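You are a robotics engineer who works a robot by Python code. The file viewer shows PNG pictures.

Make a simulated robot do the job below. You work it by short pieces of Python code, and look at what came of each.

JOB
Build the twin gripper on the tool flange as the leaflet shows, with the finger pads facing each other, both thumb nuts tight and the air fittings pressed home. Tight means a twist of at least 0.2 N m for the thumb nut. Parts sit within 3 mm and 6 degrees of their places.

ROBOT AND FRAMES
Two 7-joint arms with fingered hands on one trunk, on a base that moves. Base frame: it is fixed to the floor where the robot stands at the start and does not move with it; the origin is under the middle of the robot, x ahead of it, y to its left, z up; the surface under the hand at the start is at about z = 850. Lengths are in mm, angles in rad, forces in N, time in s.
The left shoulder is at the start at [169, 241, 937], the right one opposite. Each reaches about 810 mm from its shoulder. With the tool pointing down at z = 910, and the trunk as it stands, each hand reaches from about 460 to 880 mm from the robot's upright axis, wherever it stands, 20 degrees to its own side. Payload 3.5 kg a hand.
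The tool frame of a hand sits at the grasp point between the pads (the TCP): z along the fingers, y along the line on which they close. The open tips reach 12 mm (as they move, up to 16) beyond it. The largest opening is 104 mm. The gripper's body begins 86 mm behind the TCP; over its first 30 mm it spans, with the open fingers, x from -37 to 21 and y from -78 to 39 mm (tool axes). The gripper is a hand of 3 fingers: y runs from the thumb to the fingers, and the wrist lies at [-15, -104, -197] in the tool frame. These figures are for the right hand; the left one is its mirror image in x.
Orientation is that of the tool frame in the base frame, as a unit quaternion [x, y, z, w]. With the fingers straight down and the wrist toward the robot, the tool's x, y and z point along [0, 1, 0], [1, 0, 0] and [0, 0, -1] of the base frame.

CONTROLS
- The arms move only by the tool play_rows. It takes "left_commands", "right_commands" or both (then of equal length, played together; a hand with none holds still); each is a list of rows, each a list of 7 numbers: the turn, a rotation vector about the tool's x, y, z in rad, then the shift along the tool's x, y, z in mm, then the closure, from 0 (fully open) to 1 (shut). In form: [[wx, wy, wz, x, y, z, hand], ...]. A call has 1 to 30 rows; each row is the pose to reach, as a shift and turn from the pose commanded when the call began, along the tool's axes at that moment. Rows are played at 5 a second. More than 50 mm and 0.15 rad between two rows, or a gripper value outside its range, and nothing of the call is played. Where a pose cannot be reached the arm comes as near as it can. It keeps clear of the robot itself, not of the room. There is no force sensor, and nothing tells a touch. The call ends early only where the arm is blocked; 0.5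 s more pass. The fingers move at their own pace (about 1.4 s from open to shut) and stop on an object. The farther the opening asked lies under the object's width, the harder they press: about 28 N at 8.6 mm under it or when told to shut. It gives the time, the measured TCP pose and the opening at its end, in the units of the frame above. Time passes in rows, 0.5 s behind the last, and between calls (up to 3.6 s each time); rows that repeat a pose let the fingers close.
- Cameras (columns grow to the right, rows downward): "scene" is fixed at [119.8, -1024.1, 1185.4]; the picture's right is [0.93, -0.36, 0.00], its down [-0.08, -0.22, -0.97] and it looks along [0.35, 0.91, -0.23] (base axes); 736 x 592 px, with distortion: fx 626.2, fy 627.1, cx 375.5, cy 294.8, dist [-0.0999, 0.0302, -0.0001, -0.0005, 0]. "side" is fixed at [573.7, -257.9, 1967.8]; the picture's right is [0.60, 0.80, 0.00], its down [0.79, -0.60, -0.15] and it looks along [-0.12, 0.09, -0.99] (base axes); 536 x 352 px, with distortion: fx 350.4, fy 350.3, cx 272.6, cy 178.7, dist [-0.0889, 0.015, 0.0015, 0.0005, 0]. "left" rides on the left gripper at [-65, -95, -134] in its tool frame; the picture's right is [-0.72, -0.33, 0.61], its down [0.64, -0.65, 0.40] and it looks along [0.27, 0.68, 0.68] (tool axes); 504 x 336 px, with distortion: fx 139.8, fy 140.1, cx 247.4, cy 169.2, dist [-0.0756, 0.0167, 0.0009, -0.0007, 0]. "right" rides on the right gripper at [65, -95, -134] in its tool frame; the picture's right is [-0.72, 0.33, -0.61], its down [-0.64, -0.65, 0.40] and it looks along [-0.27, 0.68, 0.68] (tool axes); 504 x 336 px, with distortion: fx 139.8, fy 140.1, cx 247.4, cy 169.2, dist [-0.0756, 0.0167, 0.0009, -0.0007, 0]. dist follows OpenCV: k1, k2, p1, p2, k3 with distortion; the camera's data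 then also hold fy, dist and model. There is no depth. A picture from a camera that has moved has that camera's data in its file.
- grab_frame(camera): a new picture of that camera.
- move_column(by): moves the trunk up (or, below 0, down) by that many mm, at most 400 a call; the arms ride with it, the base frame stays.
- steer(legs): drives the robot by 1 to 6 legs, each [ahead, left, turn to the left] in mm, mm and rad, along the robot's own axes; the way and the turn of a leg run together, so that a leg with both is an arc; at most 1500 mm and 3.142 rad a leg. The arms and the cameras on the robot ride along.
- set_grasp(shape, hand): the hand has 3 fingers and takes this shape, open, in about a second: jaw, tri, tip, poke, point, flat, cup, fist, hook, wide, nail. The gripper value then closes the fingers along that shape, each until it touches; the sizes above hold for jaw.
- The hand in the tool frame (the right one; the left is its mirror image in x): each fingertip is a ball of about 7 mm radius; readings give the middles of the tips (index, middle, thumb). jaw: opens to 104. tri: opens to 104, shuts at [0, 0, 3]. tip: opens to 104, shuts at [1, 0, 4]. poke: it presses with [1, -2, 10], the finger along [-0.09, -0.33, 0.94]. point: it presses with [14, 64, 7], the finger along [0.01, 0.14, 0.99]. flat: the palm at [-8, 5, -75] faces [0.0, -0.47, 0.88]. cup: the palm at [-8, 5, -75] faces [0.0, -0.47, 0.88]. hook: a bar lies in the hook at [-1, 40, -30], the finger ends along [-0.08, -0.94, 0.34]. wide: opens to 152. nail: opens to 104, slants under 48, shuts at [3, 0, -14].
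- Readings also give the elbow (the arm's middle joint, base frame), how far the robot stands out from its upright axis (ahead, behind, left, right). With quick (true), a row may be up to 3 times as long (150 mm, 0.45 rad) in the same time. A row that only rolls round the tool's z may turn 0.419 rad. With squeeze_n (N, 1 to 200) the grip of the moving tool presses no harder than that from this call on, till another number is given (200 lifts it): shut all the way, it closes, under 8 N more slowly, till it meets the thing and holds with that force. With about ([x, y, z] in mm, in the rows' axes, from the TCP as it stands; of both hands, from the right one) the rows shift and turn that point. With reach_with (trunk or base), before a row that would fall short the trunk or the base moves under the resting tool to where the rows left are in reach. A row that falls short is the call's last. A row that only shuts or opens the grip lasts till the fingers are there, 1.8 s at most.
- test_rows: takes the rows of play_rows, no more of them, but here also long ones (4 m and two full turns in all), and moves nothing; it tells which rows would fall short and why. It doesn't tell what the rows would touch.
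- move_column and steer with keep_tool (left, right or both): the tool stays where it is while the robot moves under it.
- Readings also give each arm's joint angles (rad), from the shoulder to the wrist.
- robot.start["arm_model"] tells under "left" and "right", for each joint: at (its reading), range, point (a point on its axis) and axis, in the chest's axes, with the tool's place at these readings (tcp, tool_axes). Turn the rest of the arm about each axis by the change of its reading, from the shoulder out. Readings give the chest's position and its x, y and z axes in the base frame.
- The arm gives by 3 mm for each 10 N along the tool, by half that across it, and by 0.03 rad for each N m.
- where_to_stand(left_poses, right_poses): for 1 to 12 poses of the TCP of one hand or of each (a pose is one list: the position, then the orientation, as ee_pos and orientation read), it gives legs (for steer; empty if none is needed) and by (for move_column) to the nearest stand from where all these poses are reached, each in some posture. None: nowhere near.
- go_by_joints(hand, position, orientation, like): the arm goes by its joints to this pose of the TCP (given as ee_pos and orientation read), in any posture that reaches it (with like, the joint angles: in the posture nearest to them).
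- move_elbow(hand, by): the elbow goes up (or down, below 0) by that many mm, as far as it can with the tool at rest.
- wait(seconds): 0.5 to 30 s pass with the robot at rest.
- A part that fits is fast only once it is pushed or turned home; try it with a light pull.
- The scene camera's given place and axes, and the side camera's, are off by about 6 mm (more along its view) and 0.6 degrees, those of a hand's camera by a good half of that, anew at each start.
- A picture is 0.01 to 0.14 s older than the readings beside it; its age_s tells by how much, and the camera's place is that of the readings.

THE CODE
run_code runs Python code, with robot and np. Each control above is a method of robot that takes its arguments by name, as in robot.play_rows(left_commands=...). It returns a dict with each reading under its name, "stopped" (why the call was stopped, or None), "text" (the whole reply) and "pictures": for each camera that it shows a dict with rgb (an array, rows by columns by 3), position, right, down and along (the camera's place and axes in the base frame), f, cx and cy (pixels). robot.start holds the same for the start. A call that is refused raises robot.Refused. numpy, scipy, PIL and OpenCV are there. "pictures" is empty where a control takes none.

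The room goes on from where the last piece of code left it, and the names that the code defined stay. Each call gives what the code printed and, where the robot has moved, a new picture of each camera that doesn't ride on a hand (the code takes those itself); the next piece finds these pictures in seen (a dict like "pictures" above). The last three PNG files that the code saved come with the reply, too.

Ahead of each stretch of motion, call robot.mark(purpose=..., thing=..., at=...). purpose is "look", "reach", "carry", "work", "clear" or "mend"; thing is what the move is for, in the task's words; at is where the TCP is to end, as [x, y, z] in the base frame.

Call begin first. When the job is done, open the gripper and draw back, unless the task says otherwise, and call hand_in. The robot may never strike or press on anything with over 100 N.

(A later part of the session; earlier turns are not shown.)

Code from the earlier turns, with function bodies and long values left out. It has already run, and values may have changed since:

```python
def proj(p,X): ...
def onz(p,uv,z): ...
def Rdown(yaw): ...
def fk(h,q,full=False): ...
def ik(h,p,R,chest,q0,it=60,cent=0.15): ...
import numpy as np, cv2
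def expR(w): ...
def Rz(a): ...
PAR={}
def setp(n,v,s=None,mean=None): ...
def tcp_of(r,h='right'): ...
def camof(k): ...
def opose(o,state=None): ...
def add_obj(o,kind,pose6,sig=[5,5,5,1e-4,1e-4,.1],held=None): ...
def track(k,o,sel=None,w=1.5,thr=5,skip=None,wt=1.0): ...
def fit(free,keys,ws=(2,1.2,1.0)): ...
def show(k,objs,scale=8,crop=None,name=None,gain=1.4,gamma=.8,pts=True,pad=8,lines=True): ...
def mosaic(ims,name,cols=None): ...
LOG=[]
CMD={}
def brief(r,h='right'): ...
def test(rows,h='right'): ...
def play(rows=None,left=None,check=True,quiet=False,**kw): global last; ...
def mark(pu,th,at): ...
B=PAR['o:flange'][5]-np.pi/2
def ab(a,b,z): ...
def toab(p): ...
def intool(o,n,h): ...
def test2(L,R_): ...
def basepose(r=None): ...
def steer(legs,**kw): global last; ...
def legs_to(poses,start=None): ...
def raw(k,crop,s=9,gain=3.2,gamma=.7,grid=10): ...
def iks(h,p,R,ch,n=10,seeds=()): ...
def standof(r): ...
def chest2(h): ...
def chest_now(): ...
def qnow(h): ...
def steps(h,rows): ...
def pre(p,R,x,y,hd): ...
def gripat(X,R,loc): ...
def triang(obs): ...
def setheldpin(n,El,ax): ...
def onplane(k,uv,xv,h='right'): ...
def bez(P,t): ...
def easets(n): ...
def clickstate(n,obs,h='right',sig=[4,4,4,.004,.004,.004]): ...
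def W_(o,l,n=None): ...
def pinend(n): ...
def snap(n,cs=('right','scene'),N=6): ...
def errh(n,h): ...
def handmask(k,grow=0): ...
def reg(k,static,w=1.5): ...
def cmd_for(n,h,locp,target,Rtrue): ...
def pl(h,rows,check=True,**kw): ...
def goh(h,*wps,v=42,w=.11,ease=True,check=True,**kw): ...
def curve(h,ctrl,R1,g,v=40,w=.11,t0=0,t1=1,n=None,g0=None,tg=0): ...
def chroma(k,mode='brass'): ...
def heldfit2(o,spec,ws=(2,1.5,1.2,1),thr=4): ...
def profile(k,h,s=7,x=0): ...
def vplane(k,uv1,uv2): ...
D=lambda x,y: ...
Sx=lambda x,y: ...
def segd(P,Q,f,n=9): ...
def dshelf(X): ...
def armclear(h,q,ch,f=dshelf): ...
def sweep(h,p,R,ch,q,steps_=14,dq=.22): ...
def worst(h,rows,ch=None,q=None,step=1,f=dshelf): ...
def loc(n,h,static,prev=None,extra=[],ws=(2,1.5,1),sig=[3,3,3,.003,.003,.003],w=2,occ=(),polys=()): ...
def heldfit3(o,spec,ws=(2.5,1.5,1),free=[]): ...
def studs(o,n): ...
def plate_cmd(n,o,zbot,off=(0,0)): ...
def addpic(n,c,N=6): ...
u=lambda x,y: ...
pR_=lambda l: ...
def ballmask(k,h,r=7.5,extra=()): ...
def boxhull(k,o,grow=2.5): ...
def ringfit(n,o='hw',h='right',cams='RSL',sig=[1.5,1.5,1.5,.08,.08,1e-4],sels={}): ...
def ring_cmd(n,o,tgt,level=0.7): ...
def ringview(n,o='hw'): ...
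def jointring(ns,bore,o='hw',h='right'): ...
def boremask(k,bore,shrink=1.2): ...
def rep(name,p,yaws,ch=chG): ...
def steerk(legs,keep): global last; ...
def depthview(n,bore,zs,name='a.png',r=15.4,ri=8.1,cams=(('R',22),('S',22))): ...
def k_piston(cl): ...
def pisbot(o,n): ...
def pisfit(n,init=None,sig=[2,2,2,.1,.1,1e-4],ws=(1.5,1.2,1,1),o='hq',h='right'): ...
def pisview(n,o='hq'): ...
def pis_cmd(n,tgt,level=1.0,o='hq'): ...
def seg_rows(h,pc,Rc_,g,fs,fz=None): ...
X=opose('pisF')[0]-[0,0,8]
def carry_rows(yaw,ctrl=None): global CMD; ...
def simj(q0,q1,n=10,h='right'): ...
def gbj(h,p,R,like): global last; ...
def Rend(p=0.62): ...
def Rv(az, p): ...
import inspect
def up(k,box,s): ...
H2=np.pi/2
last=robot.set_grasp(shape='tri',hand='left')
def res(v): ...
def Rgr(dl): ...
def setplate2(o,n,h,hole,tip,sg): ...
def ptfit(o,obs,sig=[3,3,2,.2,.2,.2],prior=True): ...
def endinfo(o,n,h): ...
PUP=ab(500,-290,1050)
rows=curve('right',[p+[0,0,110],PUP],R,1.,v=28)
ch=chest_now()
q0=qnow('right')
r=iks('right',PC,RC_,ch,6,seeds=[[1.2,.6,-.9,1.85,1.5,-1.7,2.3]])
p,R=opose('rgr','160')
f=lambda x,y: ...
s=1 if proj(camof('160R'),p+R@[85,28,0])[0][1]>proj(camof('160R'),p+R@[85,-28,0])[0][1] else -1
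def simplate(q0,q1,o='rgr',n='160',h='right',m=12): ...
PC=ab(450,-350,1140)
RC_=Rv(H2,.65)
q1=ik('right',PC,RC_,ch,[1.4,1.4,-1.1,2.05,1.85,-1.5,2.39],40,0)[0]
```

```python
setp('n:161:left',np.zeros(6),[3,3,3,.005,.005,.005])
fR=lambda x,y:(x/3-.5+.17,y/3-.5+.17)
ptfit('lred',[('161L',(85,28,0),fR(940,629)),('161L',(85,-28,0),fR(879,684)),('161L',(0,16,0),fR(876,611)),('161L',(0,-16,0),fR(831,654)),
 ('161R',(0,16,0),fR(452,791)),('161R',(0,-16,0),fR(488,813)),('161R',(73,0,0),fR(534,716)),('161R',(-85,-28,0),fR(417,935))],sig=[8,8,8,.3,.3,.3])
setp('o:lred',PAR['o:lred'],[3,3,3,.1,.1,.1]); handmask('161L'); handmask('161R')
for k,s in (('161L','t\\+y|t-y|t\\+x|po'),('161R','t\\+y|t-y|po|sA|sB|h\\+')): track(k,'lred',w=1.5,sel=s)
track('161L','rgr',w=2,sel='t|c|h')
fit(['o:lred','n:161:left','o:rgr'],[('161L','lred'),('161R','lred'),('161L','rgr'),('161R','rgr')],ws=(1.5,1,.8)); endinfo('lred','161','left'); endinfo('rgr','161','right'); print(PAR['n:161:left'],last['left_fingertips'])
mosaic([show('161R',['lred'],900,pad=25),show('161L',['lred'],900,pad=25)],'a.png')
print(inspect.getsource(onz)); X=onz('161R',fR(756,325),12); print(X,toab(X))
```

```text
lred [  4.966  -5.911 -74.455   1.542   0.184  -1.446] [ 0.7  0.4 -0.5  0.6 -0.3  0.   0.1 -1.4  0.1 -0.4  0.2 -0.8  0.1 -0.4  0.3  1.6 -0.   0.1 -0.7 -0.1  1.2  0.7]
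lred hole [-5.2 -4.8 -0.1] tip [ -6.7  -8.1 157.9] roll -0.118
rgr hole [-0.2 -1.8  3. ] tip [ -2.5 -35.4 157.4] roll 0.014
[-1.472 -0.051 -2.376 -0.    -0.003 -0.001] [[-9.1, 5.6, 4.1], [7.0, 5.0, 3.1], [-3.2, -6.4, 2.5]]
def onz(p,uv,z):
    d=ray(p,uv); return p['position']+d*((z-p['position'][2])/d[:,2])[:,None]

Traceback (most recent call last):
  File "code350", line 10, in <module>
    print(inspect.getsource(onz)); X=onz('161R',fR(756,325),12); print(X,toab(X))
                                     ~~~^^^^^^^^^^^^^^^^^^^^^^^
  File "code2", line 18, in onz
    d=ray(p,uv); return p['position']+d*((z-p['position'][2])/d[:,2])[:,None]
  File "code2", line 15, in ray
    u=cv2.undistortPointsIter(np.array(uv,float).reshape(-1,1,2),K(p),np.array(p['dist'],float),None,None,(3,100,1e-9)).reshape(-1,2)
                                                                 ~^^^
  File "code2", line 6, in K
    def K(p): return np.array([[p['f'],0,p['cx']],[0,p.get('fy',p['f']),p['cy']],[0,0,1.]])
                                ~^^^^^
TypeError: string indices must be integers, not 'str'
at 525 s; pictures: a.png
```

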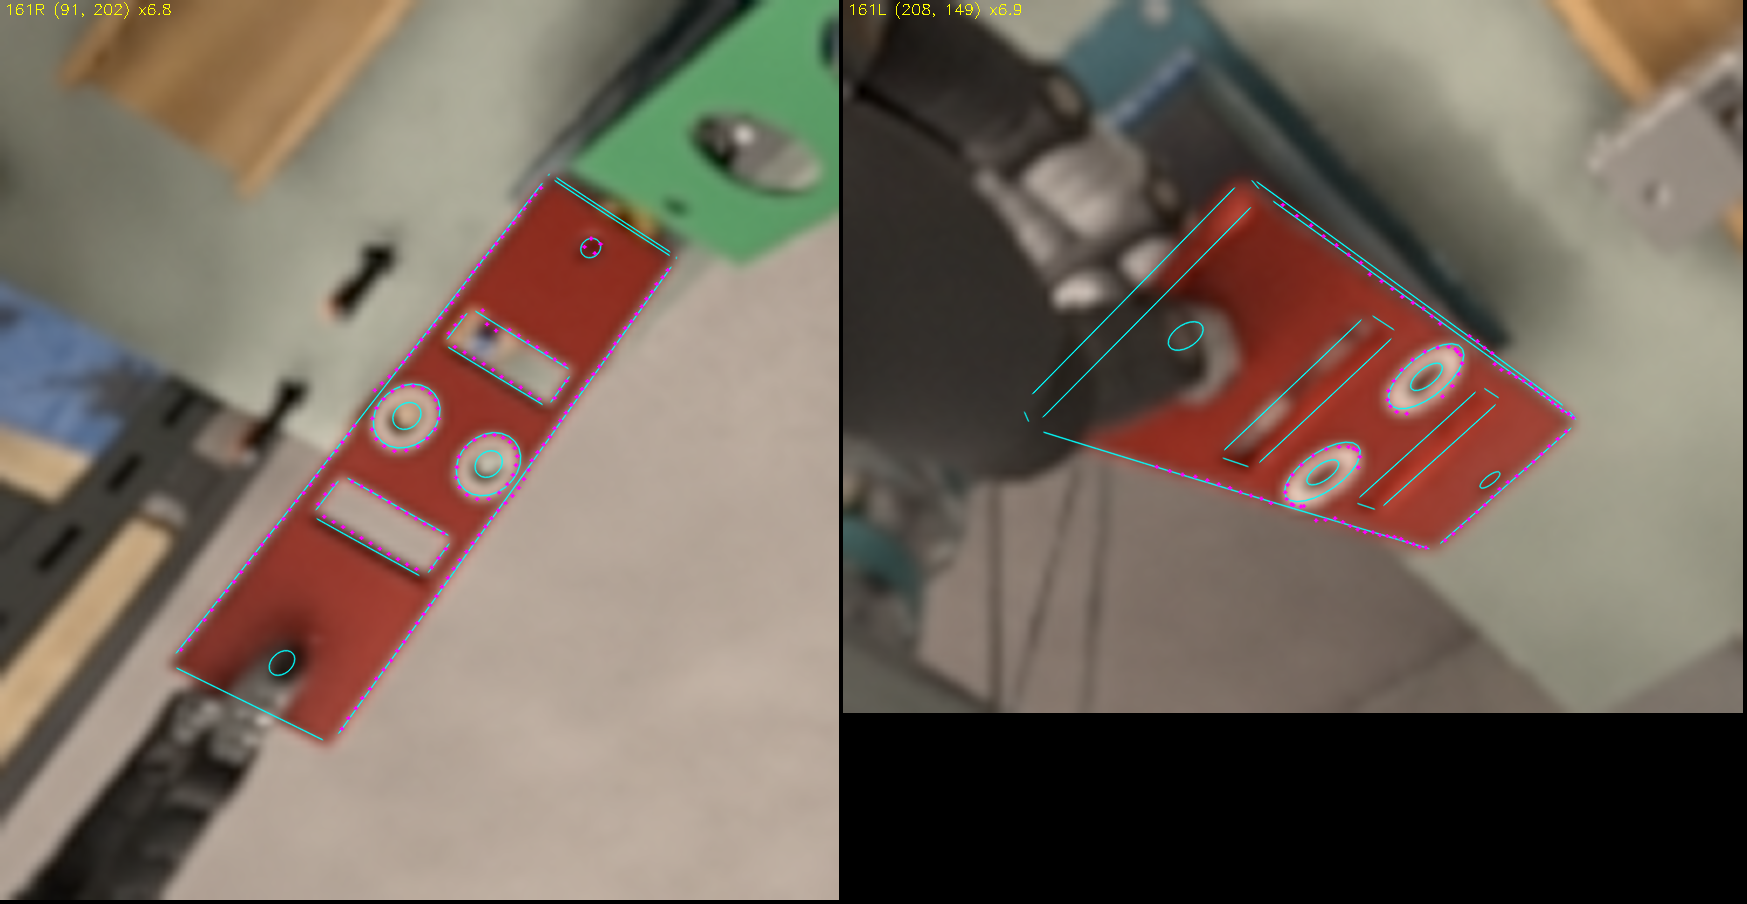

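```python
for i in range(52,100):
    c,r=LOG[i]; print(i,round(r['time'],1),np.round(c[0][2]),r['right_fingertips'],r['left_fingertips'])
X=onz(camof('161R'),[fR(756,325)],12)[0]; print(X,toab(X))
```

```text
52 124.6 1020.0 [[0.3, 14.2, 4.2], [-9.4, -4.6, -46.8], [0.6, -15.4, 3.0]] [[-9.4, 27.3, 4.0], [9.3, 27.1, 4.4], [0.4, -27.8, 3.1]]
53 126.9 1020.0 [[0.3, 14.2, 4.2], [-9.4, -4.6, -46.8], [0.6, -15.4, 3.0]] [[-7.9, 15.2, 3.6], [8.9, 13.8, 4.4], [0.7, -14.8, 2.7]]
54 128.1 1020.0 [[0.3, 14.2, 4.2], [-9.4, -4.6, -46.8], [0.6, -15.4, 3.0]] [[-7.9, 15.2, 3.6], [8.9, 13.8, 4.4], [0.7, -14.8, 2.7]]
55 129.5 1020.0 [[0.3, 14.2, 4.2], [-9.4, -4.6, -46.8], [0.6, -15.4, 3.0]] [[-10.8, 3.2, 4.4], [6.8, 3.9, 3.0], [-1.0, -6.5, 0.9]]
56 131.6 1082.0 [[0.2, 24.1, 3.7], [-9.4, -4.6, -46.8], [0.2, -23.6, 2.9]] [[-10.3, 3.4, 4.0], [8.3, 3.9, 2.4], [0.1, -5.4, 2.2]]
57 138.2 855.0 [[9.3, 17.5, 3.9], [-9.0, 18.7, 3.3], [-0.1, -18.8, 2.4]] [[-9.3, 3.8, 4.5], [8.8, 4.5, 3.0], [0.1, -5.4, 2.2]]
58 140.8 848.0 [[7.9, 26.1, 4.1], [-9.3, 26.0, 3.7], [0.7, -25.9, 3.0]] [[-10.3, 4.0, 4.1], [8.8, 4.5, 3.0], [-1.6, -5.2, 1.6]]
59 142.7 838.0 [[7.9, 26.1, 4.1], [-9.3, 26.0, 3.7], [-0.1, -26.1, 2.8]] [[-9.9, 2.8, 3.3], [8.8, 4.5, 3.0], [-1.6, -5.2, 1.6]]
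60 145.0 851.0 [[9.5, 18.8, 3.6], [-9.1, 18.9, 4.2], [0.7, -20.1, 2.7]] [[-9.9, 2.8, 3.3], [8.8, 4.5, 3.0], [-1.6, -5.2, 1.6]]
61 147.0 851.0 [[3.2, 5.7, 2.7], [-8.7, 6.0, 4.0], [0.3, -7.2, 1.9]] [[-9.9, 2.8, 3.3], [8.8, 4.5, 3.0], [-1.6, -5.2, 1.6]]
62 150.0 971.0 [[7.8, 5.9, 3.2], [-9.0, 4.5, 3.7], [0.3, -7.2, 1.9]] [[-9.9, 2.8, 3.3], [8.6, 4.2, 2.7], [-1.6, -5.2, 1.6]]
63 160.7 617.0 [[7.9, 5.4, 3.5], [-9.5, 5.5, 3.6], [-1.6, -7.5, 2.9]] [[-7.4, 3.2, 3.6], [6.3, 2.8, 3.4], [-1.6, -5.2, 1.6]]
64 162.7 536.0 [[7.9, 5.4, 3.5], [-9.4, 5.1, 3.7], [-1.6, -7.5, 2.9]] [[-9.3, 2.0, 3.5], [6.3, 2.8, 3.4], [-1.9, -4.5, 1.5]]
65 175.9 154.0 [[7.9, 5.4, 3.5], [-8.7, 4.8, 3.7], [0.6, -7.0, 2.5]] [[-8.4, 1.8, 4.0], [10.1, 2.1, 4.1], [0.1, -4.3, 2.0]]
66 177.4 140.0 [[7.9, 5.4, 3.5], [-8.7, 4.8, 3.7], [0.6, -7.0, 2.5]] [[-8.4, 1.8, 4.0], [10.1, 2.1, 4.1], [0.1, -4.3, 2.0]]
67 179.4 140.0 [[7.9, 5.4, 3.5], [-7.6, 4.7, 3.0], [0.6, -7.0, 2.5]] [[-8.4, 1.8, 4.0], [10.1, 2.1, 4.1], [0.1, -4.3, 2.0]]
68 182.6 170.0 [[7.9, 5.4, 3.5], [-7.6, 4.7, 3.0], [0.6, -7.0, 2.5]] [[-8.7, 2.3, 3.8], [10.1, 2.1, 4.1], [0.1, -4.3, 2.0]]
69 185.2 255.0 [[7.9, 5.4, 3.5], [-7.6, 4.7, 3.0], [0.6, -7.0, 2.5]] [[-8.7, 2.3, 3.8], [10.1, 2.1, 4.1], [0.1, -4.3, 2.0]]
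70 187.8 318.0 [[7.9, 5.4, 3.5], [-7.6, 4.7, 3.0], [0.6, -7.0, 2.5]] [[-8.7, 2.3, 3.8], [10.1, 2.1, 4.1], [0.9, -5.4, 3.0]]
71 191.3 439.0 [[7.9, 5.4, 3.5], [-7.5, 4.6, 3.3], [0.6, -7.0, 2.5]] [[-8.3, 2.4, 3.5], [11.1, 4.6, 3.1], [1.6, -5.4, 2.1]]
72 196.1 687.0 [[7.9, 5.4, 3.5], [-7.5, 4.6, 3.3], [0.6, -7.0, 2.5]] [[-8.3, 2.4, 3.5], [7.6, 3.4, 3.2], [-0.4, -5.5, 1.8]]
73 203.5 1135.0 [[11.1, 5.3, 2.7], [-9.4, 4.7, 3.6], [0.8, -6.9, 2.0]] [[-8.3, 2.2, 4.0], [9.4, 2.6, 2.5], [-0.1, -3.8, 1.9]]
74 210.8 1134.0 [[6.9, 5.0, 3.1], [-9.4, 3.0, 2.9], [1.5, -7.3, 2.8]] [[-7.6, 3.1, 3.9], [10.7, 3.3, 3.4], [-0.1, -3.8, 1.9]]
75 214.6 1006.0 [[7.1, 5.4, 2.5], [-9.1, 4.1, 2.3], [1.3, -6.9, 2.9]] [[-8.1, 1.7, 4.0], [8.4, 3.9, 2.8], [-0.1, -3.8, 1.9]]
76 216.0 995.0 [[7.1, 5.4, 2.5], [-9.1, 4.1, 2.3], [0.6, -7.5, 3.3]] [[-8.1, 1.7, 4.0], [8.4, 3.9, 2.8], [-0.1, -3.8, 1.9]]
77 217.8 994.0 [[8.5, 3.7, 3.3], [-7.7, 3.8, 4.2], [-0.9, -7.0, 2.3]] [[-8.1, 1.7, 4.0], [8.4, 3.9, 2.8], [-0.1, -3.8, 1.9]]
78 219.8 991.0 [[10.4, 2.3, 2.7], [-8.6, 6.6, 3.9], [-4.3, -7.0, 1.7]] [[-7.7, 1.4, 2.9], [6.9, 4.3, 4.2], [-0.1, -3.8, 1.9]]
79 221.9 1036.0 [[6.0, 6.4, 3.1], [-9.1, 1.9, 3.2], [2.1, -7.3, 2.6]] [[-8.4, 1.5, 2.9], [10.1, 5.1, 3.9], [1.0, -4.6, 1.1]]
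80 224.3 1156.0 [[6.0, 6.4, 3.1], [-8.1, 2.0, 2.8], [2.1, -7.3, 2.6]] [[-8.9, 2.4, 3.0], [8.1, 4.7, 2.8], [-0.1, -3.4, 0.5]]
81 230.9 1120.0 [[4.5, -11.8, -3.6], [-7.6, 5.0, 5.0], [-16.5, 1.0, -0.7]] [[-7.2, 3.0, 3.8], [8.9, 3.0, 3.3], [-1.3, -3.7, 1.4]]
82 235.4 1093.0 [[4.5, -11.8, -3.6], [-8.2, 3.9, 3.8], [-16.4, 0.5, -1.5]] [[-7.2, 3.0, 3.8], [8.9, 3.0, 3.3], [-1.3, -3.7, 1.4]]
83 238.6 1018.0 [[4.5, -11.8, -3.6], [-7.7, 3.0, 4.0], [-15.8, 2.2, -1.8]] [[-7.2, 3.0, 3.8], [7.5, 3.1, 1.9], [-1.3, -3.7, 1.4]]
84 244.4 875.0 [[8.3, 13.0, 3.7], [-9.1, 9.9, 2.5], [-0.2, -12.7, 3.2]] [[-8.6, 12.6, 4.0], [8.9, 11.1, 3.4], [-0.1, -14.3, 3.2]]
85 245.9 995.0 [[8.3, 13.0, 3.7], [-9.3, 13.1, 4.7], [-0.2, -12.7, 3.2]] [[-8.6, 12.6, 4.0], [8.2, 12.9, 4.2], [-0.1, -14.3, 3.2]]
86 251.2 945.0 [[8.3, 13.0, 3.7], [-9.3, 13.1, 4.7], [-0.2, -12.7, 3.2]] [[-8.6, 12.6, 4.0], [8.2, 12.9, 4.2], [-0.1, -14.3, 3.2]]
87 259.0 872.0 [[2.0, 17.8, -14.3], [-8.7, -4.0, -46.9], [1.6, -20.2, -14.7]] [[-8.6, 12.6, 4.0], [8.2, 12.9, 4.2], [-0.1, -14.3, 3.2]]
88 260.2 850.0 [[2.2, 16.1, -13.3], [-9.7, -2.7, -46.8], [1.5, -17.0, -15.3]] [[-8.6, 12.6, 4.0], [8.2, 12.9, 4.2], [-0.1, -14.3, 3.2]]
89 260.7 847.0 [[2.2, 16.1, -13.3], [-9.7, -2.7, -46.8], [1.5, -17.0, -15.3]] [[-8.6, 12.6, 4.0], [8.2, 12.9, 4.2], [-0.1, -14.3, 3.2]]
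90 261.2 845.0 [[2.9, 16.9, -14.4], [-9.7, -2.7, -46.8], [1.5, -17.0, -15.3]] [[-8.6, 12.6, 4.0], [8.2, 12.9, 4.2], [-0.1, -14.3, 3.2]]
91 261.9 845.0 [[3.4, 9.3, -14.1], [-9.7, -2.7, -46.8], [2.5, -11.4, -15.5]] [[-8.6, 12.6, 4.0], [8.2, 12.9, 4.2], [-0.1, -14.3, 3.2]]
92 263.2 874.0 [[4.1, 6.7, -14.3], [-9.1, -3.0, -54.2], [2.6, -10.4, -15.7]] [[-8.6, 12.6, 4.0], [8.2, 12.9, 4.2], [-0.1, -14.3, 3.2]]
93 266.5 912.0 [[4.1, 6.7, -14.3], [-8.7, -3.3, -56.8], [2.6, -10.4, -15.7]] [[-8.6, 12.6, 4.0], [8.2, 12.9, 4.2], [-0.1, -14.3, 3.2]]
94 267.7 898.0 [[4.1, 6.7, -14.3], [-8.7, -3.3, -56.8], [3.4, -11.2, -14.9]] [[-8.6, 12.6, 4.0], [8.2, 12.9, 4.2], [-0.1, -14.3, 3.2]]
95 268.8 889.0 [[4.1, 6.7, -14.3], [-8.7, -3.3, -56.8], [3.4, -11.2, -14.9]] [[-8.6, 12.6, 4.0], [8.2, 12.9, 4.2], [-0.1, -14.3, 3.2]]
96 269.8 887.0 [[4.1, 6.7, -14.3], [-8.7, -3.3, -56.8], [3.4, -11.2, -14.9]] [[-8.6, 12.6, 4.0], [8.2, 12.9, 4.2], [-0.1, -14.3, 3.2]]
97 270.3 887.0 [[4.1, 6.7, -14.3], [-8.7, -3.3, -56.8], [3.4, -11.2, -14.9]] [[-8.6, 12.6, 4.0], [8.2, 12.9, 4.2], [-0.1, -14.3, 3.2]]
98 271.8 887.0 [[3.2, 15.0, -12.9], [-8.4, -4.5, -45.1], [3.4, -14.8, -15.3]] [[-8.6, 12.6, 4.0], [8.2, 12.9, 4.2], [-0.1, -14.3, 3.2]]
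99 274.8 995.0 [[3.2, 15.0, -12.9], [-9.3, -3.6, -47.2], [3.4, -14.8, -15.3]] [[-8.6, 12.6, 4.0], [8.2, 12.9, 4.2], [-0.1, -14.3, 3.2]]
[ 360.117 -745.769   12.   ] [ 510.6 -652.1   12. ]
at 525 s; pictures: none, as the robot has not moved
```

```python
c=camof('161R')
for nm,uv in dict(wallcorner=(803,45),frame1=(930,212),frame2=(1075,412),yellow=(1045,755),yel2=(1030,775),y3=(1085,835),y4=(1150,900)).items(): print(nm,toab(onz(c,[fR(*uv)],2)[0]).round())
b_,Z_=basepose(); print(toab(b_),np.arctan2(Z_[1,0],Z_[0,0])-B)
print(LOG[65][1]['chest position'],LOG[65][1]['robot x, y, heading'],LOG[65][1]['chest axes'],LOG[65][1]['trunk travel left (down, up)'],last['trunk travel left (down, up)'])
for i in (63,64,65,66,67,68,69,70,71,72,73,74,75):
    c_,r=LOG[i]; bb,ZZ=basepose(r); print(i,[(((tcp_of(r,h)[0]-bb)@ZZ).round().tolist(),(tcp_of(r,h)[1][:,2]@ZZ).round(2).tolist()) for h in ('left','right')],((np.array(r['chest position'])-bb)@ZZ).round(),r['left_joint angles'],r['right_joint angles'])
```

```text
wallcorner [  915. -1254.     2.]
frame1 [  368. -1250.     2.]
frame2 [ -470. -1259.     2.]
yellow [-1725.  -315.     2.]
yel2 [-1767.  -198.     2.]
y3 [-2442.  -153.     2.]
y4 [-3359.  -116.     2.]
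[   6.  -132.2    0. ] 0.161488444905376
[103.1, -957.1, 905.3] [72.2, -791.1, -1.398] [[0.1512, -0.868, -0.473], [0.9852, 0.1716, 0.0], [0.0811, -0.4659, 0.8811]] [0.0, 754.0] [-336.0, 418.0]
63 [([340.0, 142.0, 600.0], [-0.0, -0.64, -0.77]), ([342.0, -116.0, 618.0], [-0.0, 0.5, -0.86])] [  46.    1. 1208.] [0.089, 0.211, -0.445, 1.478, 0.227, -1.333, 1.981] [0.372, 0.367, -0.998, 1.51, 0.339, -1.449, 2.48]
64 [([295.0, 137.0, 520.0], [-0.0, -0.64, -0.77]), ([289.0, -120.0, 536.0], [0.0, 0.5, -0.87])] [  45.    2. 1208.] [0.077, 0.173, -0.517, 1.162, 0.201, -1.016, 1.997] [0.279, 0.305, -1.065, 1.248, 0.243, -1.176, 2.519]
65 [([272.0, 136.0, 131.0], [0.11, -0.61, -0.78]), ([306.0, -86.0, 152.0], [-0.08, 0.44, -0.89])] [169.   2. 905.] [0.243, 0.072, -0.515, 0.822, -0.161, -0.506, 2.318] [0.361, -0.054, -0.641, 0.833, -0.368, -0.885, 2.288]
66 [([276.0, 131.0, 117.0], [0.11, -0.62, -0.78]), ([306.0, -80.0, 141.0], [-0.08, 0.43, -0.9])] [169.   2. 906.] [0.33, 0.023, -0.51, 0.632, -0.152, -0.424, 2.321] [0.483, -0.066, -0.867, 0.635, -0.258, -0.833, 2.466]
67 [([278.0, 116.0, 116.0], [0.11, -0.62, -0.78]), ([306.0, -80.0, 141.0], [-0.08, 0.43, -0.9])] [169.   2. 906.] [0.349, -0.016, -0.496, 0.588, -0.209, -0.417, 2.358] [0.483, -0.066, -0.866, 0.635, -0.257, -0.833, 2.466]
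68 [([278.0, 107.0, 142.0], [0.1, -0.62, -0.78]), ([304.0, -71.0, 169.0], [-0.08, 0.43, -0.9])] [169.   2. 907.] [0.237, 0.037, -0.527, 0.888, -0.169, -0.599, 2.337] [0.442, 0.044, -0.986, 0.934, -0.166, -1.028, 2.492]
69 [([279.0, 102.0, 226.0], [0.11, -0.62, -0.78]), ([305.0, -68.0, 255.0], [-0.08, 0.43, -0.9])] [169.   2. 907.] [0.045, 0.185, -0.586, 1.475, -0.131, -0.951, 2.356] [0.339, 0.197, -0.984, 1.477, -0.145, -1.384, 2.443]
70 [([285.0, 104.0, 287.0], [0.07, -0.62, -0.78]), ([312.0, -64.0, 315.0], [-0.13, 0.42, -0.9])] [170.   1. 906.] [-0.009, 0.239, -0.572, 1.78, -0.058, -1.216, 2.314] [0.342, 0.225, -0.962, 1.738, -0.082, -1.651, 2.382]
71 [([288.0, 104.0, 405.0], [0.03, -0.63, -0.78]), ([317.0, -63.0, 438.0], [-0.16, 0.42, -0.89])] [ 113.    0. 1026.] [0.024, 0.209, -0.557, 1.66, 0.094, -1.333, 2.286] [0.351, 0.183, -0.937, 1.592, 0.07, -1.669, 2.33]
72 [([293.0, 104.0, 655.0], [0.01, -0.63, -0.77]), ([322.0, -61.0, 688.0], [-0.2, 0.42, -0.89])] [  27.    1. 1275.] [0.098, 0.183, -0.595, 1.393, 0.283, -1.395, 2.285] [0.363, 0.094, -0.911, 1.276, 0.223, -1.613, 2.227]
73 [([281.0, 101.0, 1107.0], [0.08, -0.62, -0.78]), ([309.0, -65.0, 1136.0], [-0.11, 0.43, -0.9])] [  -2.    1. 1655.] [-0.012, 0.241, -0.602, 1.707, 0.244, -1.569, 2.368] [0.278, 0.173, -0.895, 1.593, 0.204, -1.791, 2.272]
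74 [([386.0, 140.0, 1105.0], [0.06, -0.62, -0.78]), ([412.0, -25.0, 1136.0], [-0.13, 0.43, -0.89])] [  -2.   -0. 1654.] [0.274, 0.201, -0.504, 1.337, 0.367, -1.534, 2.176] [0.618, -0.058, -0.916, 0.986, 0.333, -1.606, 2.176]
75 [([380.0, 139.0, 974.0], [0.09, -0.62, -0.78]), ([407.0, -25.0, 1007.0], [-0.09, 0.43, -0.9])] [  -1.   -1. 1549.] [0.185, 0.082, -0.332, 1.3, 0.178, -1.456, 2.046] [0.641, -0.016, -1.086, 0.965, 0.431, -1.494, 2.278]
at 525 s; pictures: none, as the robot has not moved
```

```python
PIS=ab(510,-652,12)
mark('mend','fallen piston',PIS+[0,0,130])
t=ab(-60,-620,0); L_,path=legs_to([(t[0],t[1],B+.1)]); print(np.round(L_,2))
steer(L_)
b_,Z_=basepose()
def Rside(h,phi,Z,pitch=0.,yaw=0.):
    s=1 if h=='left' else -1; z=np.array([0,-s*np.sin(phi),-np.cos(phi)]); y=np.array([0,s*np.cos(phi),-np.sin(phi)]); return Z@Rz(yaw)@expR([0,pitch,0])@np.stack([np.cross(y,z),y,z],1)
rob=lambda x,y,z:basepose()[0]+basepose()[1]@np.array([x,y,z],float)
Lr=curve('left',[rob(370,120,900),rob(320,130,600)],Rside('left',.55,Z_),1.,n=20,t1=.7)
Rr=curve('right',[rob(370,-200,920),rob(320,-125,600)],Rside('right',.42,Z_),1.,n=20,t1=.7)
print(steps('left',Lr),steps('right',Rr))
if test2(Lr,Rr):
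    play(Rr,left=Lr,check=False,quiet=True); brief(last); brief(last,'left'); print(last['stands out'])
snap('162',('right','left','side'))
up('162R',None,3).save('b.png'); up('162L',None,3).save('c.png')
```

```text
[[-129.01 -475.15   -0.06]]
t=528.2 stop=None pos=[ 178.1 -925.5 1139.7] yaw=-1.847 tilt=[0.215 0.765] gap=0.0 tips=[[9.2, 1.0, 4.8], [-9.1, 2.2, 3.2], [0.0, -6.8, 2.7]]
  q=[1.522, 1.293, -1.028, 2.005, 1.881, -1.731, 2.505] elbow=[-89.5, -1133.6, 1235.3] chest=[-156.4, -602.7, 1238.5] base=[-191.6, -597.5, -0.111]
  read-cmd=[-0.1  0.1 -0.1] rot=[-0.002  0.    -0.003]
t=528.2 stop=None pos=[ 261.8 -573.7 1082.2] yaw=1.299 tilt=[-0.229 -0.822] gap=0.0 tips=[[-11.2, 3.4, 3.4], [9.9, 7.9, 4.4], [3.4, -7.2, 1.9]]
  q=[1.243, 0.586, -0.867, 1.829, 1.543, -1.778, 2.541] elbow=[151.3, -247.3, 1144.8] chest=[-156.4, -602.7, 1238.5] base=[-191.6, -597.5, -0.111]
  read-cmd=[-0.4  0.1  0.2] rot=[0.002 0.003 0.003]
[542.0, 240.0, 464.0, 594.0]
(np.float64(26.515904058426827), np.float64(0.03756393076909482)) (np.float64(29.980555453424458), np.float64(0.0394199147488269))
t=533.3 stop=None pos=[ 112.7 -758.3  598.7] yaw=-1.686 tilt=[0.045 0.407] gap=0.0 tips=[[9.2, 1.0, 4.8], [-7.8, 3.4, 4.6], [-0.3, -5.4, 2.2]]
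  q=[0.588, 0.337, -1.477, 1.264, 0.506, -1.269, 2.754] elbow=[-35.5, -932.3, 980.5] chest=[-156.3, -602.6, 1238.6] base=[-191.6, -597.6, -0.111]
  read-cmd=[ 0.3 -0.8 -1.3] rot=[ 0.002  0.002 -0.002]
  TEXT: left joints allow a turn about the tool's z of: [1.571, -1.396] | right joints allow a turn about the tool's z of: [1.396, -1.92]
t=533.3 stop=None pos=[ 139.9 -504.3  599.8] yaw=1.467 tilt=[-0.06  -0.515] gap=0.0 tips=[[-8.7, 4.7, 4.2], [11.5, 6.1, 3.6], [0.6, -6.8, 2.0]]
  q=[0.592, 0.436, -1.489, 1.326, 0.581, -1.121, 2.726] elbow=[35.0, -279.9, 987.6] chest=[-156.3, -602.6, 1238.6] base=[-191.6, -597.6, -0.111]
  read-cmd=[-1.  -0.2 -0.2] rot=[0.005 0.005 0.005]
  TEXT: left joints allow a turn about the tool's z of: [1.571, -1.396] | right joints allow a turn about the tool's z of: [1.396, -1.92]
[404.0, 240.0, 410.0, 381.0]
at 533 s; pictures: scene, side, b.png, c.png
```

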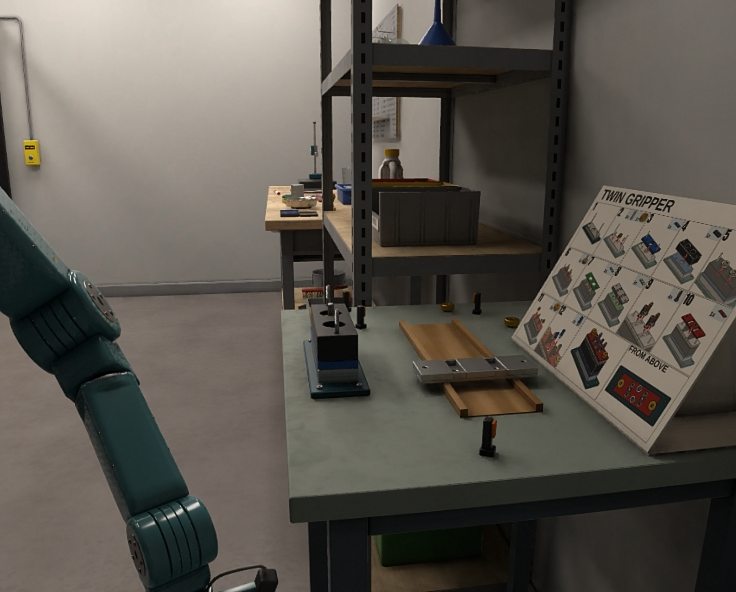

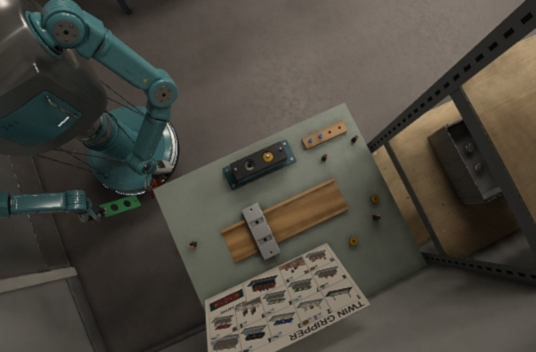

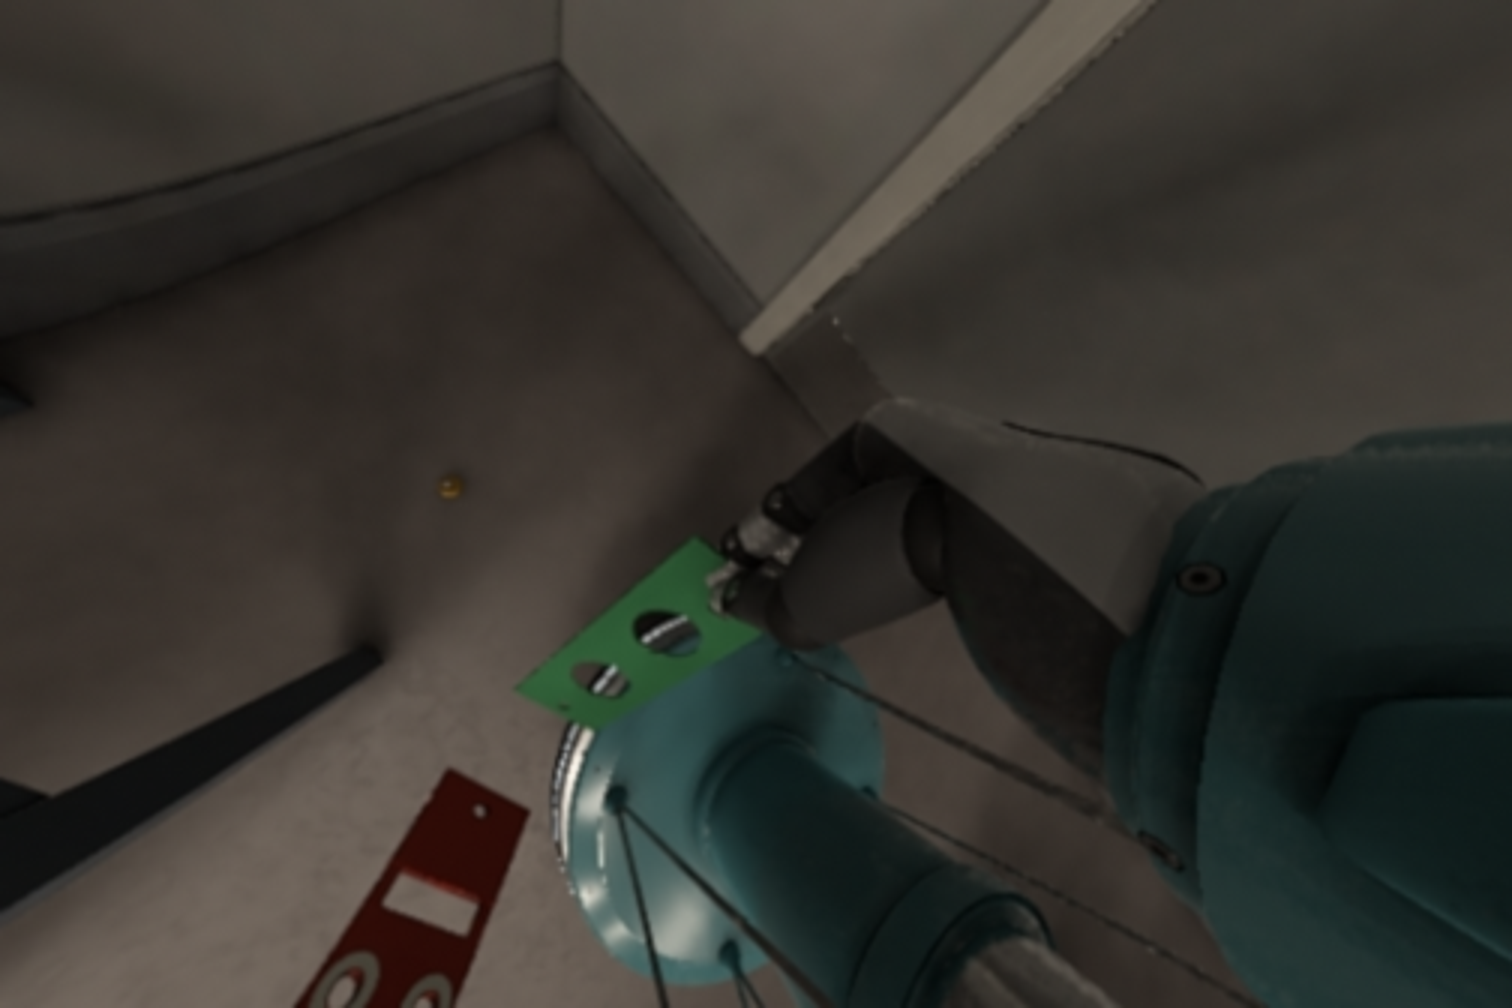

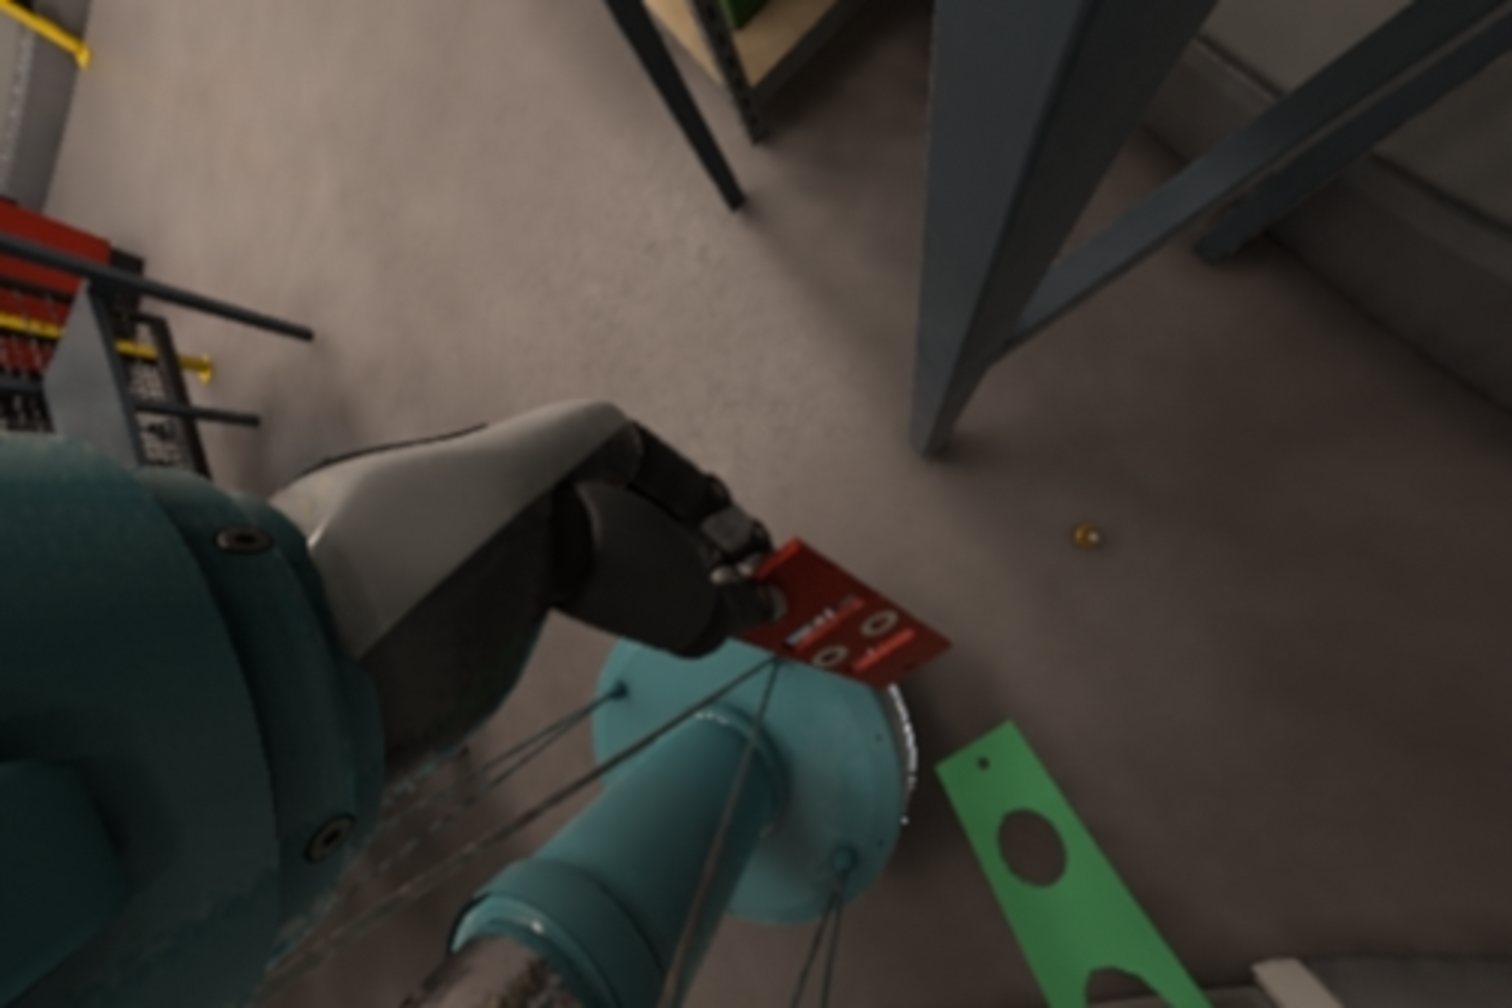

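```python
snap('162',('right','left'),N=16)
cR_,cL_=camof('162R'),camof('162L')
X=triang([('162R',fR(451,486)),('162L',fR(1087,536))]); print('piston',X,toab(X))
for nm,a_,b_ in (('leg',(378,658),(930,457)),('leg2',(30,402),(1210,258))): print(nm,toab(triang([('162R',fR(*a_)),('162L',fR(*b_))])).round(),toab(onz(cL_,[fR(*b_)],2)[0]).round())
for nm,uv in dict(corner=(556,122),frame=(745,350),door=(825,437),base1=(100,310)).items(): print(nm,toab(onz(cR_,[fR(*uv)],2)[0]).round())
for nm,uv in dict(t1=(312,337),t2=(258,422),legL=(737,207)).items(): print(nm,toab(onz(cL_,[fR(*uv)],2)[0]).round())
mosaic([raw('162R',(138,150,162,174),30,3.2,grid=4),raw('162L',(350,166,374,190),30,3.2,grid=4)],'a.png')
```

```text
piston [ 360.97  -745.551    3.687] [ 511.3 -651.7    3.7]
leg [ 391. -421.   25.] [ 395. -419.    2.]
leg2 [ 888. -403.  -26.] [ 871. -405.    2.]
corner [  931. -1247.     2.]
frame [  367. -1239.     2.]
door [  106. -1258.     2.]
base1 [ 930. -527.    2.]
t1 [-971. 1137.    2.]
t2 [-1465.  1141.     2.]
legL [396. 210.   2.]
at 533 s; pictures: a.png
```

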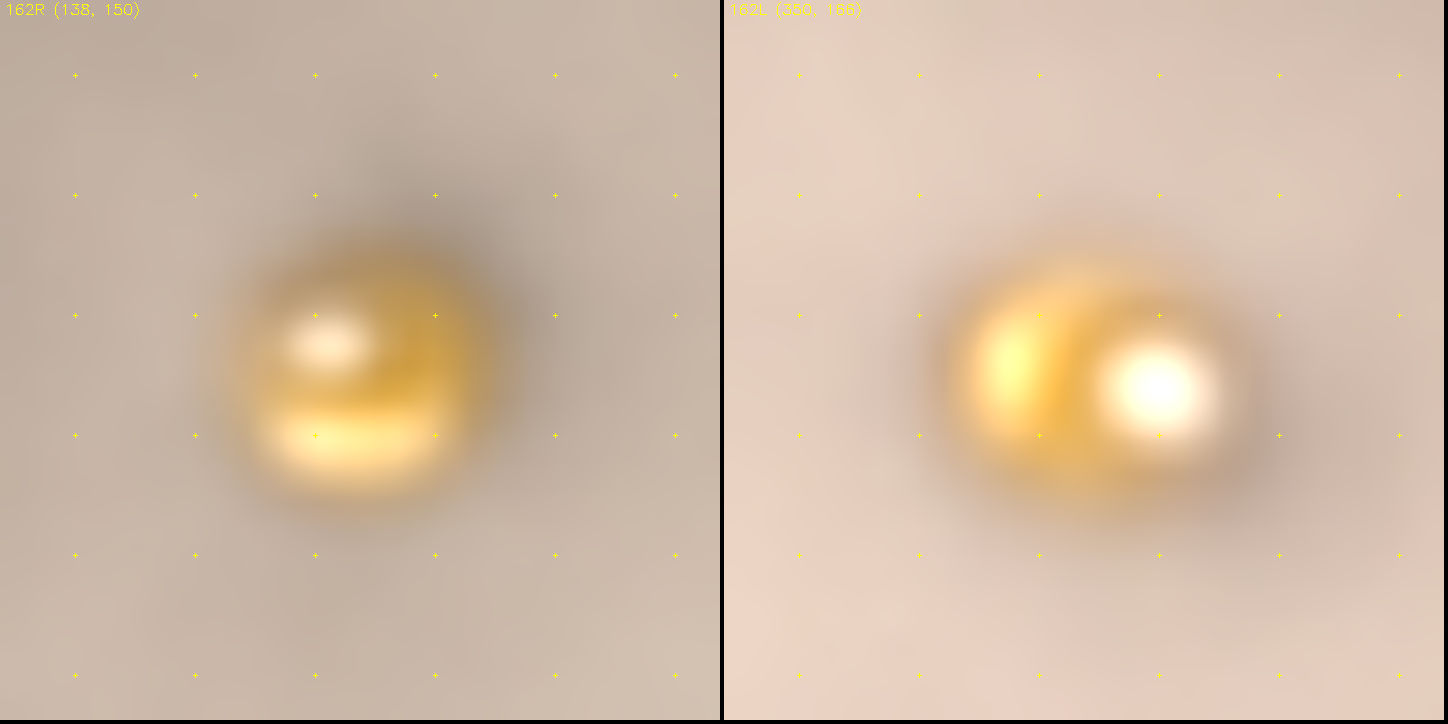

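```python
PIS=np.array([361,-745.6,2.]); HD=B+np.radians(60)
S_=PIS[:2]-325*np.array([np.cos(HD),np.sin(HD)]); print(S_,toab(np.r_[S_,0]))
b_,Z_=basepose(); ch=chest_now(); pts=[(np.zeros(3),240,'base')]
for h in ('left','right'):
    p,R,P_,_=fk(h,qnow(h),True); P_=P_@ch[1].T+ch[0]; tp,tR=tcp_of(last,h); s=1 if h=='right' else -1
    for X,r,nm in ((P_[3],62,'elb'),(P_[5],50,'wr'),((P_[3]+P_[5])/2,50,'fore'),(tp+tR@[65*s,-95,-134],25,'cam'),(tp+tR@[0,40,-30],35,'hand')): pts.append(((X-b_)@Z_,r,h[0]+nm))
def clr(path):
    out={}
    for x,y,hd in path:
        for X,r,nm in pts:
            a_,b2,z=toab(np.array([x,y,0])+Rz(hd)@X)
            d=np.hypot(max(341-a_,0),max(-438-b2,0))-r if nm!='base' else np.hypot(max(375-a_,0),max(-430-b2,0))-r
            w=min(b2+1239,930-a_)-r; o=out.setdefault(nm,[999,999]); o[0]=min(o[0],round(d)); o[1]=min(o[1],round(w))
    return out
m=ab(60,-850,0); L_,path=legs_to([(m[0],m[1],B+.45),(S_[0],S_[1],HD)]); print(np.round(L_,2),clr(path))
# reach at the floor
chF=(np.array([169,2,905.]),expR([0,.493,0]))
plr,Rlr=intool('rgr','161','right'); tipl=plr+85*Rlr[:,0]
for yaw in (0,-.3,-.5):
  for x,z in ((350,30),(310,36),(295,32)):
    R=Rdown(yaw); p=np.array([x,0,z])-R@tipl; q,e,mm,P_=ik('right',p,R,chF,[.48,-.07,-.87,.9,-.26,-.83,1.],60,.05); print(yaw,x,p.round(),q.round(2),round(e,1),P_[3].round(),P_[5].round())
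```

```text
[ 142.334 -986.037] [ 348.9 -933.2    0. ]
[[  54.34 -250.78    0.35]
 [ 157.36 -261.42    0.6 ]] {'base': [237, 66], 'lelb': [183, 580], 'lwr': [64, 504], 'lfore': [128, 591], 'lcam': [17, 466], 'lhand': [65, 542], 'relb': [421, 129], 'rwr': [229, 284], 'rfore': [335, 222], 'rcam': [183, 282], 'rhand': [270, 235]}
0 350 [385.   2. 187.] [ 0.51 -0.13 -1.08  0.67 -1.01 -0.73  1.84] 0.0 [ 206. -175.  600.] [281. -13. 385.]
0 310 [345.   2. 193.] [ 0.4  -0.08 -1.08  0.81 -1.05 -0.79  1.82] 0.0 [ 174. -190.  597.] [241. -13. 391.]
0 295 [330.   2. 189.] [ 0.38 -0.09 -1.09  0.78 -1.1  -0.8   1.87] 0.0 [ 167. -187.  598.] [226. -13. 387.]
-0.3 350 [385.  -8. 187.] [ 0.54 -0.23 -1.06  0.53 -0.99 -0.88  2.08] 0.0 [ 214. -147.  608.] [280.   8. 385.]
-0.3 310 [345.  -8. 193.] [ 0.42 -0.16 -1.06  0.7  -1.03 -0.95  2.04] 0.0 [ 179. -165.  602.] [240.   8. 391.]
-0.3 295 [330.  -8. 189.] [ 0.4  -0.17 -1.07  0.67 -1.07 -0.95  2.09] 0.0 [ 173. -162.  603.] [225.   8. 387.]
-0.5 350 [382. -15. 187.] [ 0.59 -0.33 -1.02  0.33 -0.98 -0.94  2.27] 0.0 [ 228. -118.  621.] [283.  22. 385.]
-0.5 310 [342. -15. 193.] [ 0.44 -0.23 -1.03  0.6  -0.99 -1.04  2.19] 0.0 [ 186. -146.  607.] [243.  22. 391.]
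-0.5 295 [327. -15. 189.] [ 0.42 -0.24 -1.04  0.56 -1.03 -1.03  2.24] 0.0 [ 181. -142.  608.] [228.  22. 387.]
at 533 s; pictures: none, as the robot has not moved
```

```python
best=None
for ma,mb,mh in [(0,-850,.3),(-20,-860,.3),(0,-870,.35),(30,-880,.4),(-10,-840,.2)]:
    m=ab(ma,mb,0); L_,path=legs_to([(m[0],m[1],B+mh),(S_[0],S_[1],HD)]); c=clr(path); sc=min(min(v) for v in c.values()); print(ma,mb,mh,sc,c['lcam'],c['relb'],c['base'])
    if best is None or sc>best[0]: best=(sc,L_)
print(best)
assert best[0]>35
mark('mend','fallen piston',PIS+[0,0,130])
steer(best[1])
snap('163',('right','left','side'),N=10)
up('163R',None,3).save('b.png'); up('163L',None,3).save('c.png')
```

```text
0 -850 0.3 17 [17, 466] [421, 84] [237, 61]
-20 -860 0.3 17 [17, 466] [421, 74] [237, 58]
0 -870 0.35 17 [17, 466] [421, 79] [237, 59]
30 -880 0.4 17 [17, 466] [421, 84] [237, 60]
-10 -840 0.2 17 [17, 466] [421, 68] [237, 59]
(17, [[np.float64(13.844227059650027), np.float64(-233.15300851124985), np.float64(0.19762451896546368)], [np.float64(226.01381246348186), np.float64(-289.3216177867822), np.float64(0.7471975511965976)]])
Traceback (most recent call last):
  File "code356", line 6, in <module>
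    assert best[0]>35
           ^^^^^^^^^^
AssertionError
at 533 s; pictures: none, as the robot has not moved
```

```python
m=ab(10,-850,0); L_,path=legs_to([(m[0],m[1],B+.35),(S_[0],S_[1],HD)]); print([clr([p_])['lcam'][0] for p_ in path[:6]],clr(path[2:]))
mark('mend','fallen piston',PIS+[0,0,130])
steer(L_)
snap('163',('right','left','side'),N=10)
up('163R',None,3).save('b.png'); up('163L',None,3).save('c.png')
```

```text
[17, 28, 40, 52, 65, 78] {'base': [249, 63], 'lelb': [187, 580], 'lwr': [72, 504], 'lfore': [128, 591], 'lcam': [40, 466], 'lhand': [69, 542], 'relb': [421, 99], 'rwr': [236, 284], 'rfore': [335, 222], 'rcam': [183, 282], 'rhand': [270, 235]}
t=537.6 stop=None pos=[ 451.7 -836.2  599.7] yaw=-0.740 tilt=[-0.304  0.272] gap=0.0 tips=[[9.2, 1.0, 4.8], [-9.6, 3.2, 4.3], [-0.3, -5.4, 2.2]]
  q=[0.588, 0.337, -1.477, 1.264, 0.506, -1.269, 2.754] elbow=[507.0, -1058.5, 982.7] chest=[168.5, -963.3, 1239.5] base=[142.5, -989.2, 0.834]
  read-cmd=[ 0.8 -0.2 -1.3] rot=[-0.     0.003 -0.002]
t=537.6 stop=None pos=[ 261.3 -666.5  599.8] yaw=2.413 tilt=[ 0.384 -0.348] gap=0.0 tips=[[-7.2, 3.5, 2.2], [7.8, 4.8, 3.2], [2.4, -7.2, 2.3]]
  q=[0.592, 0.435, -1.489, 1.325, 0.581, -1.121, 2.726] elbow=[21.3, -617.8, 984.7] chest=[168.5, -963.3, 1239.5] base=[142.5, -989.2, 0.834]
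  read-cmd=[-0.4 -1.  -0.2] rot=[-0.001  0.007  0.005]
[405.0, 240.0, 409.0, 381.0]
at 538 s; pictures: scene, side, b.png, c.png
```

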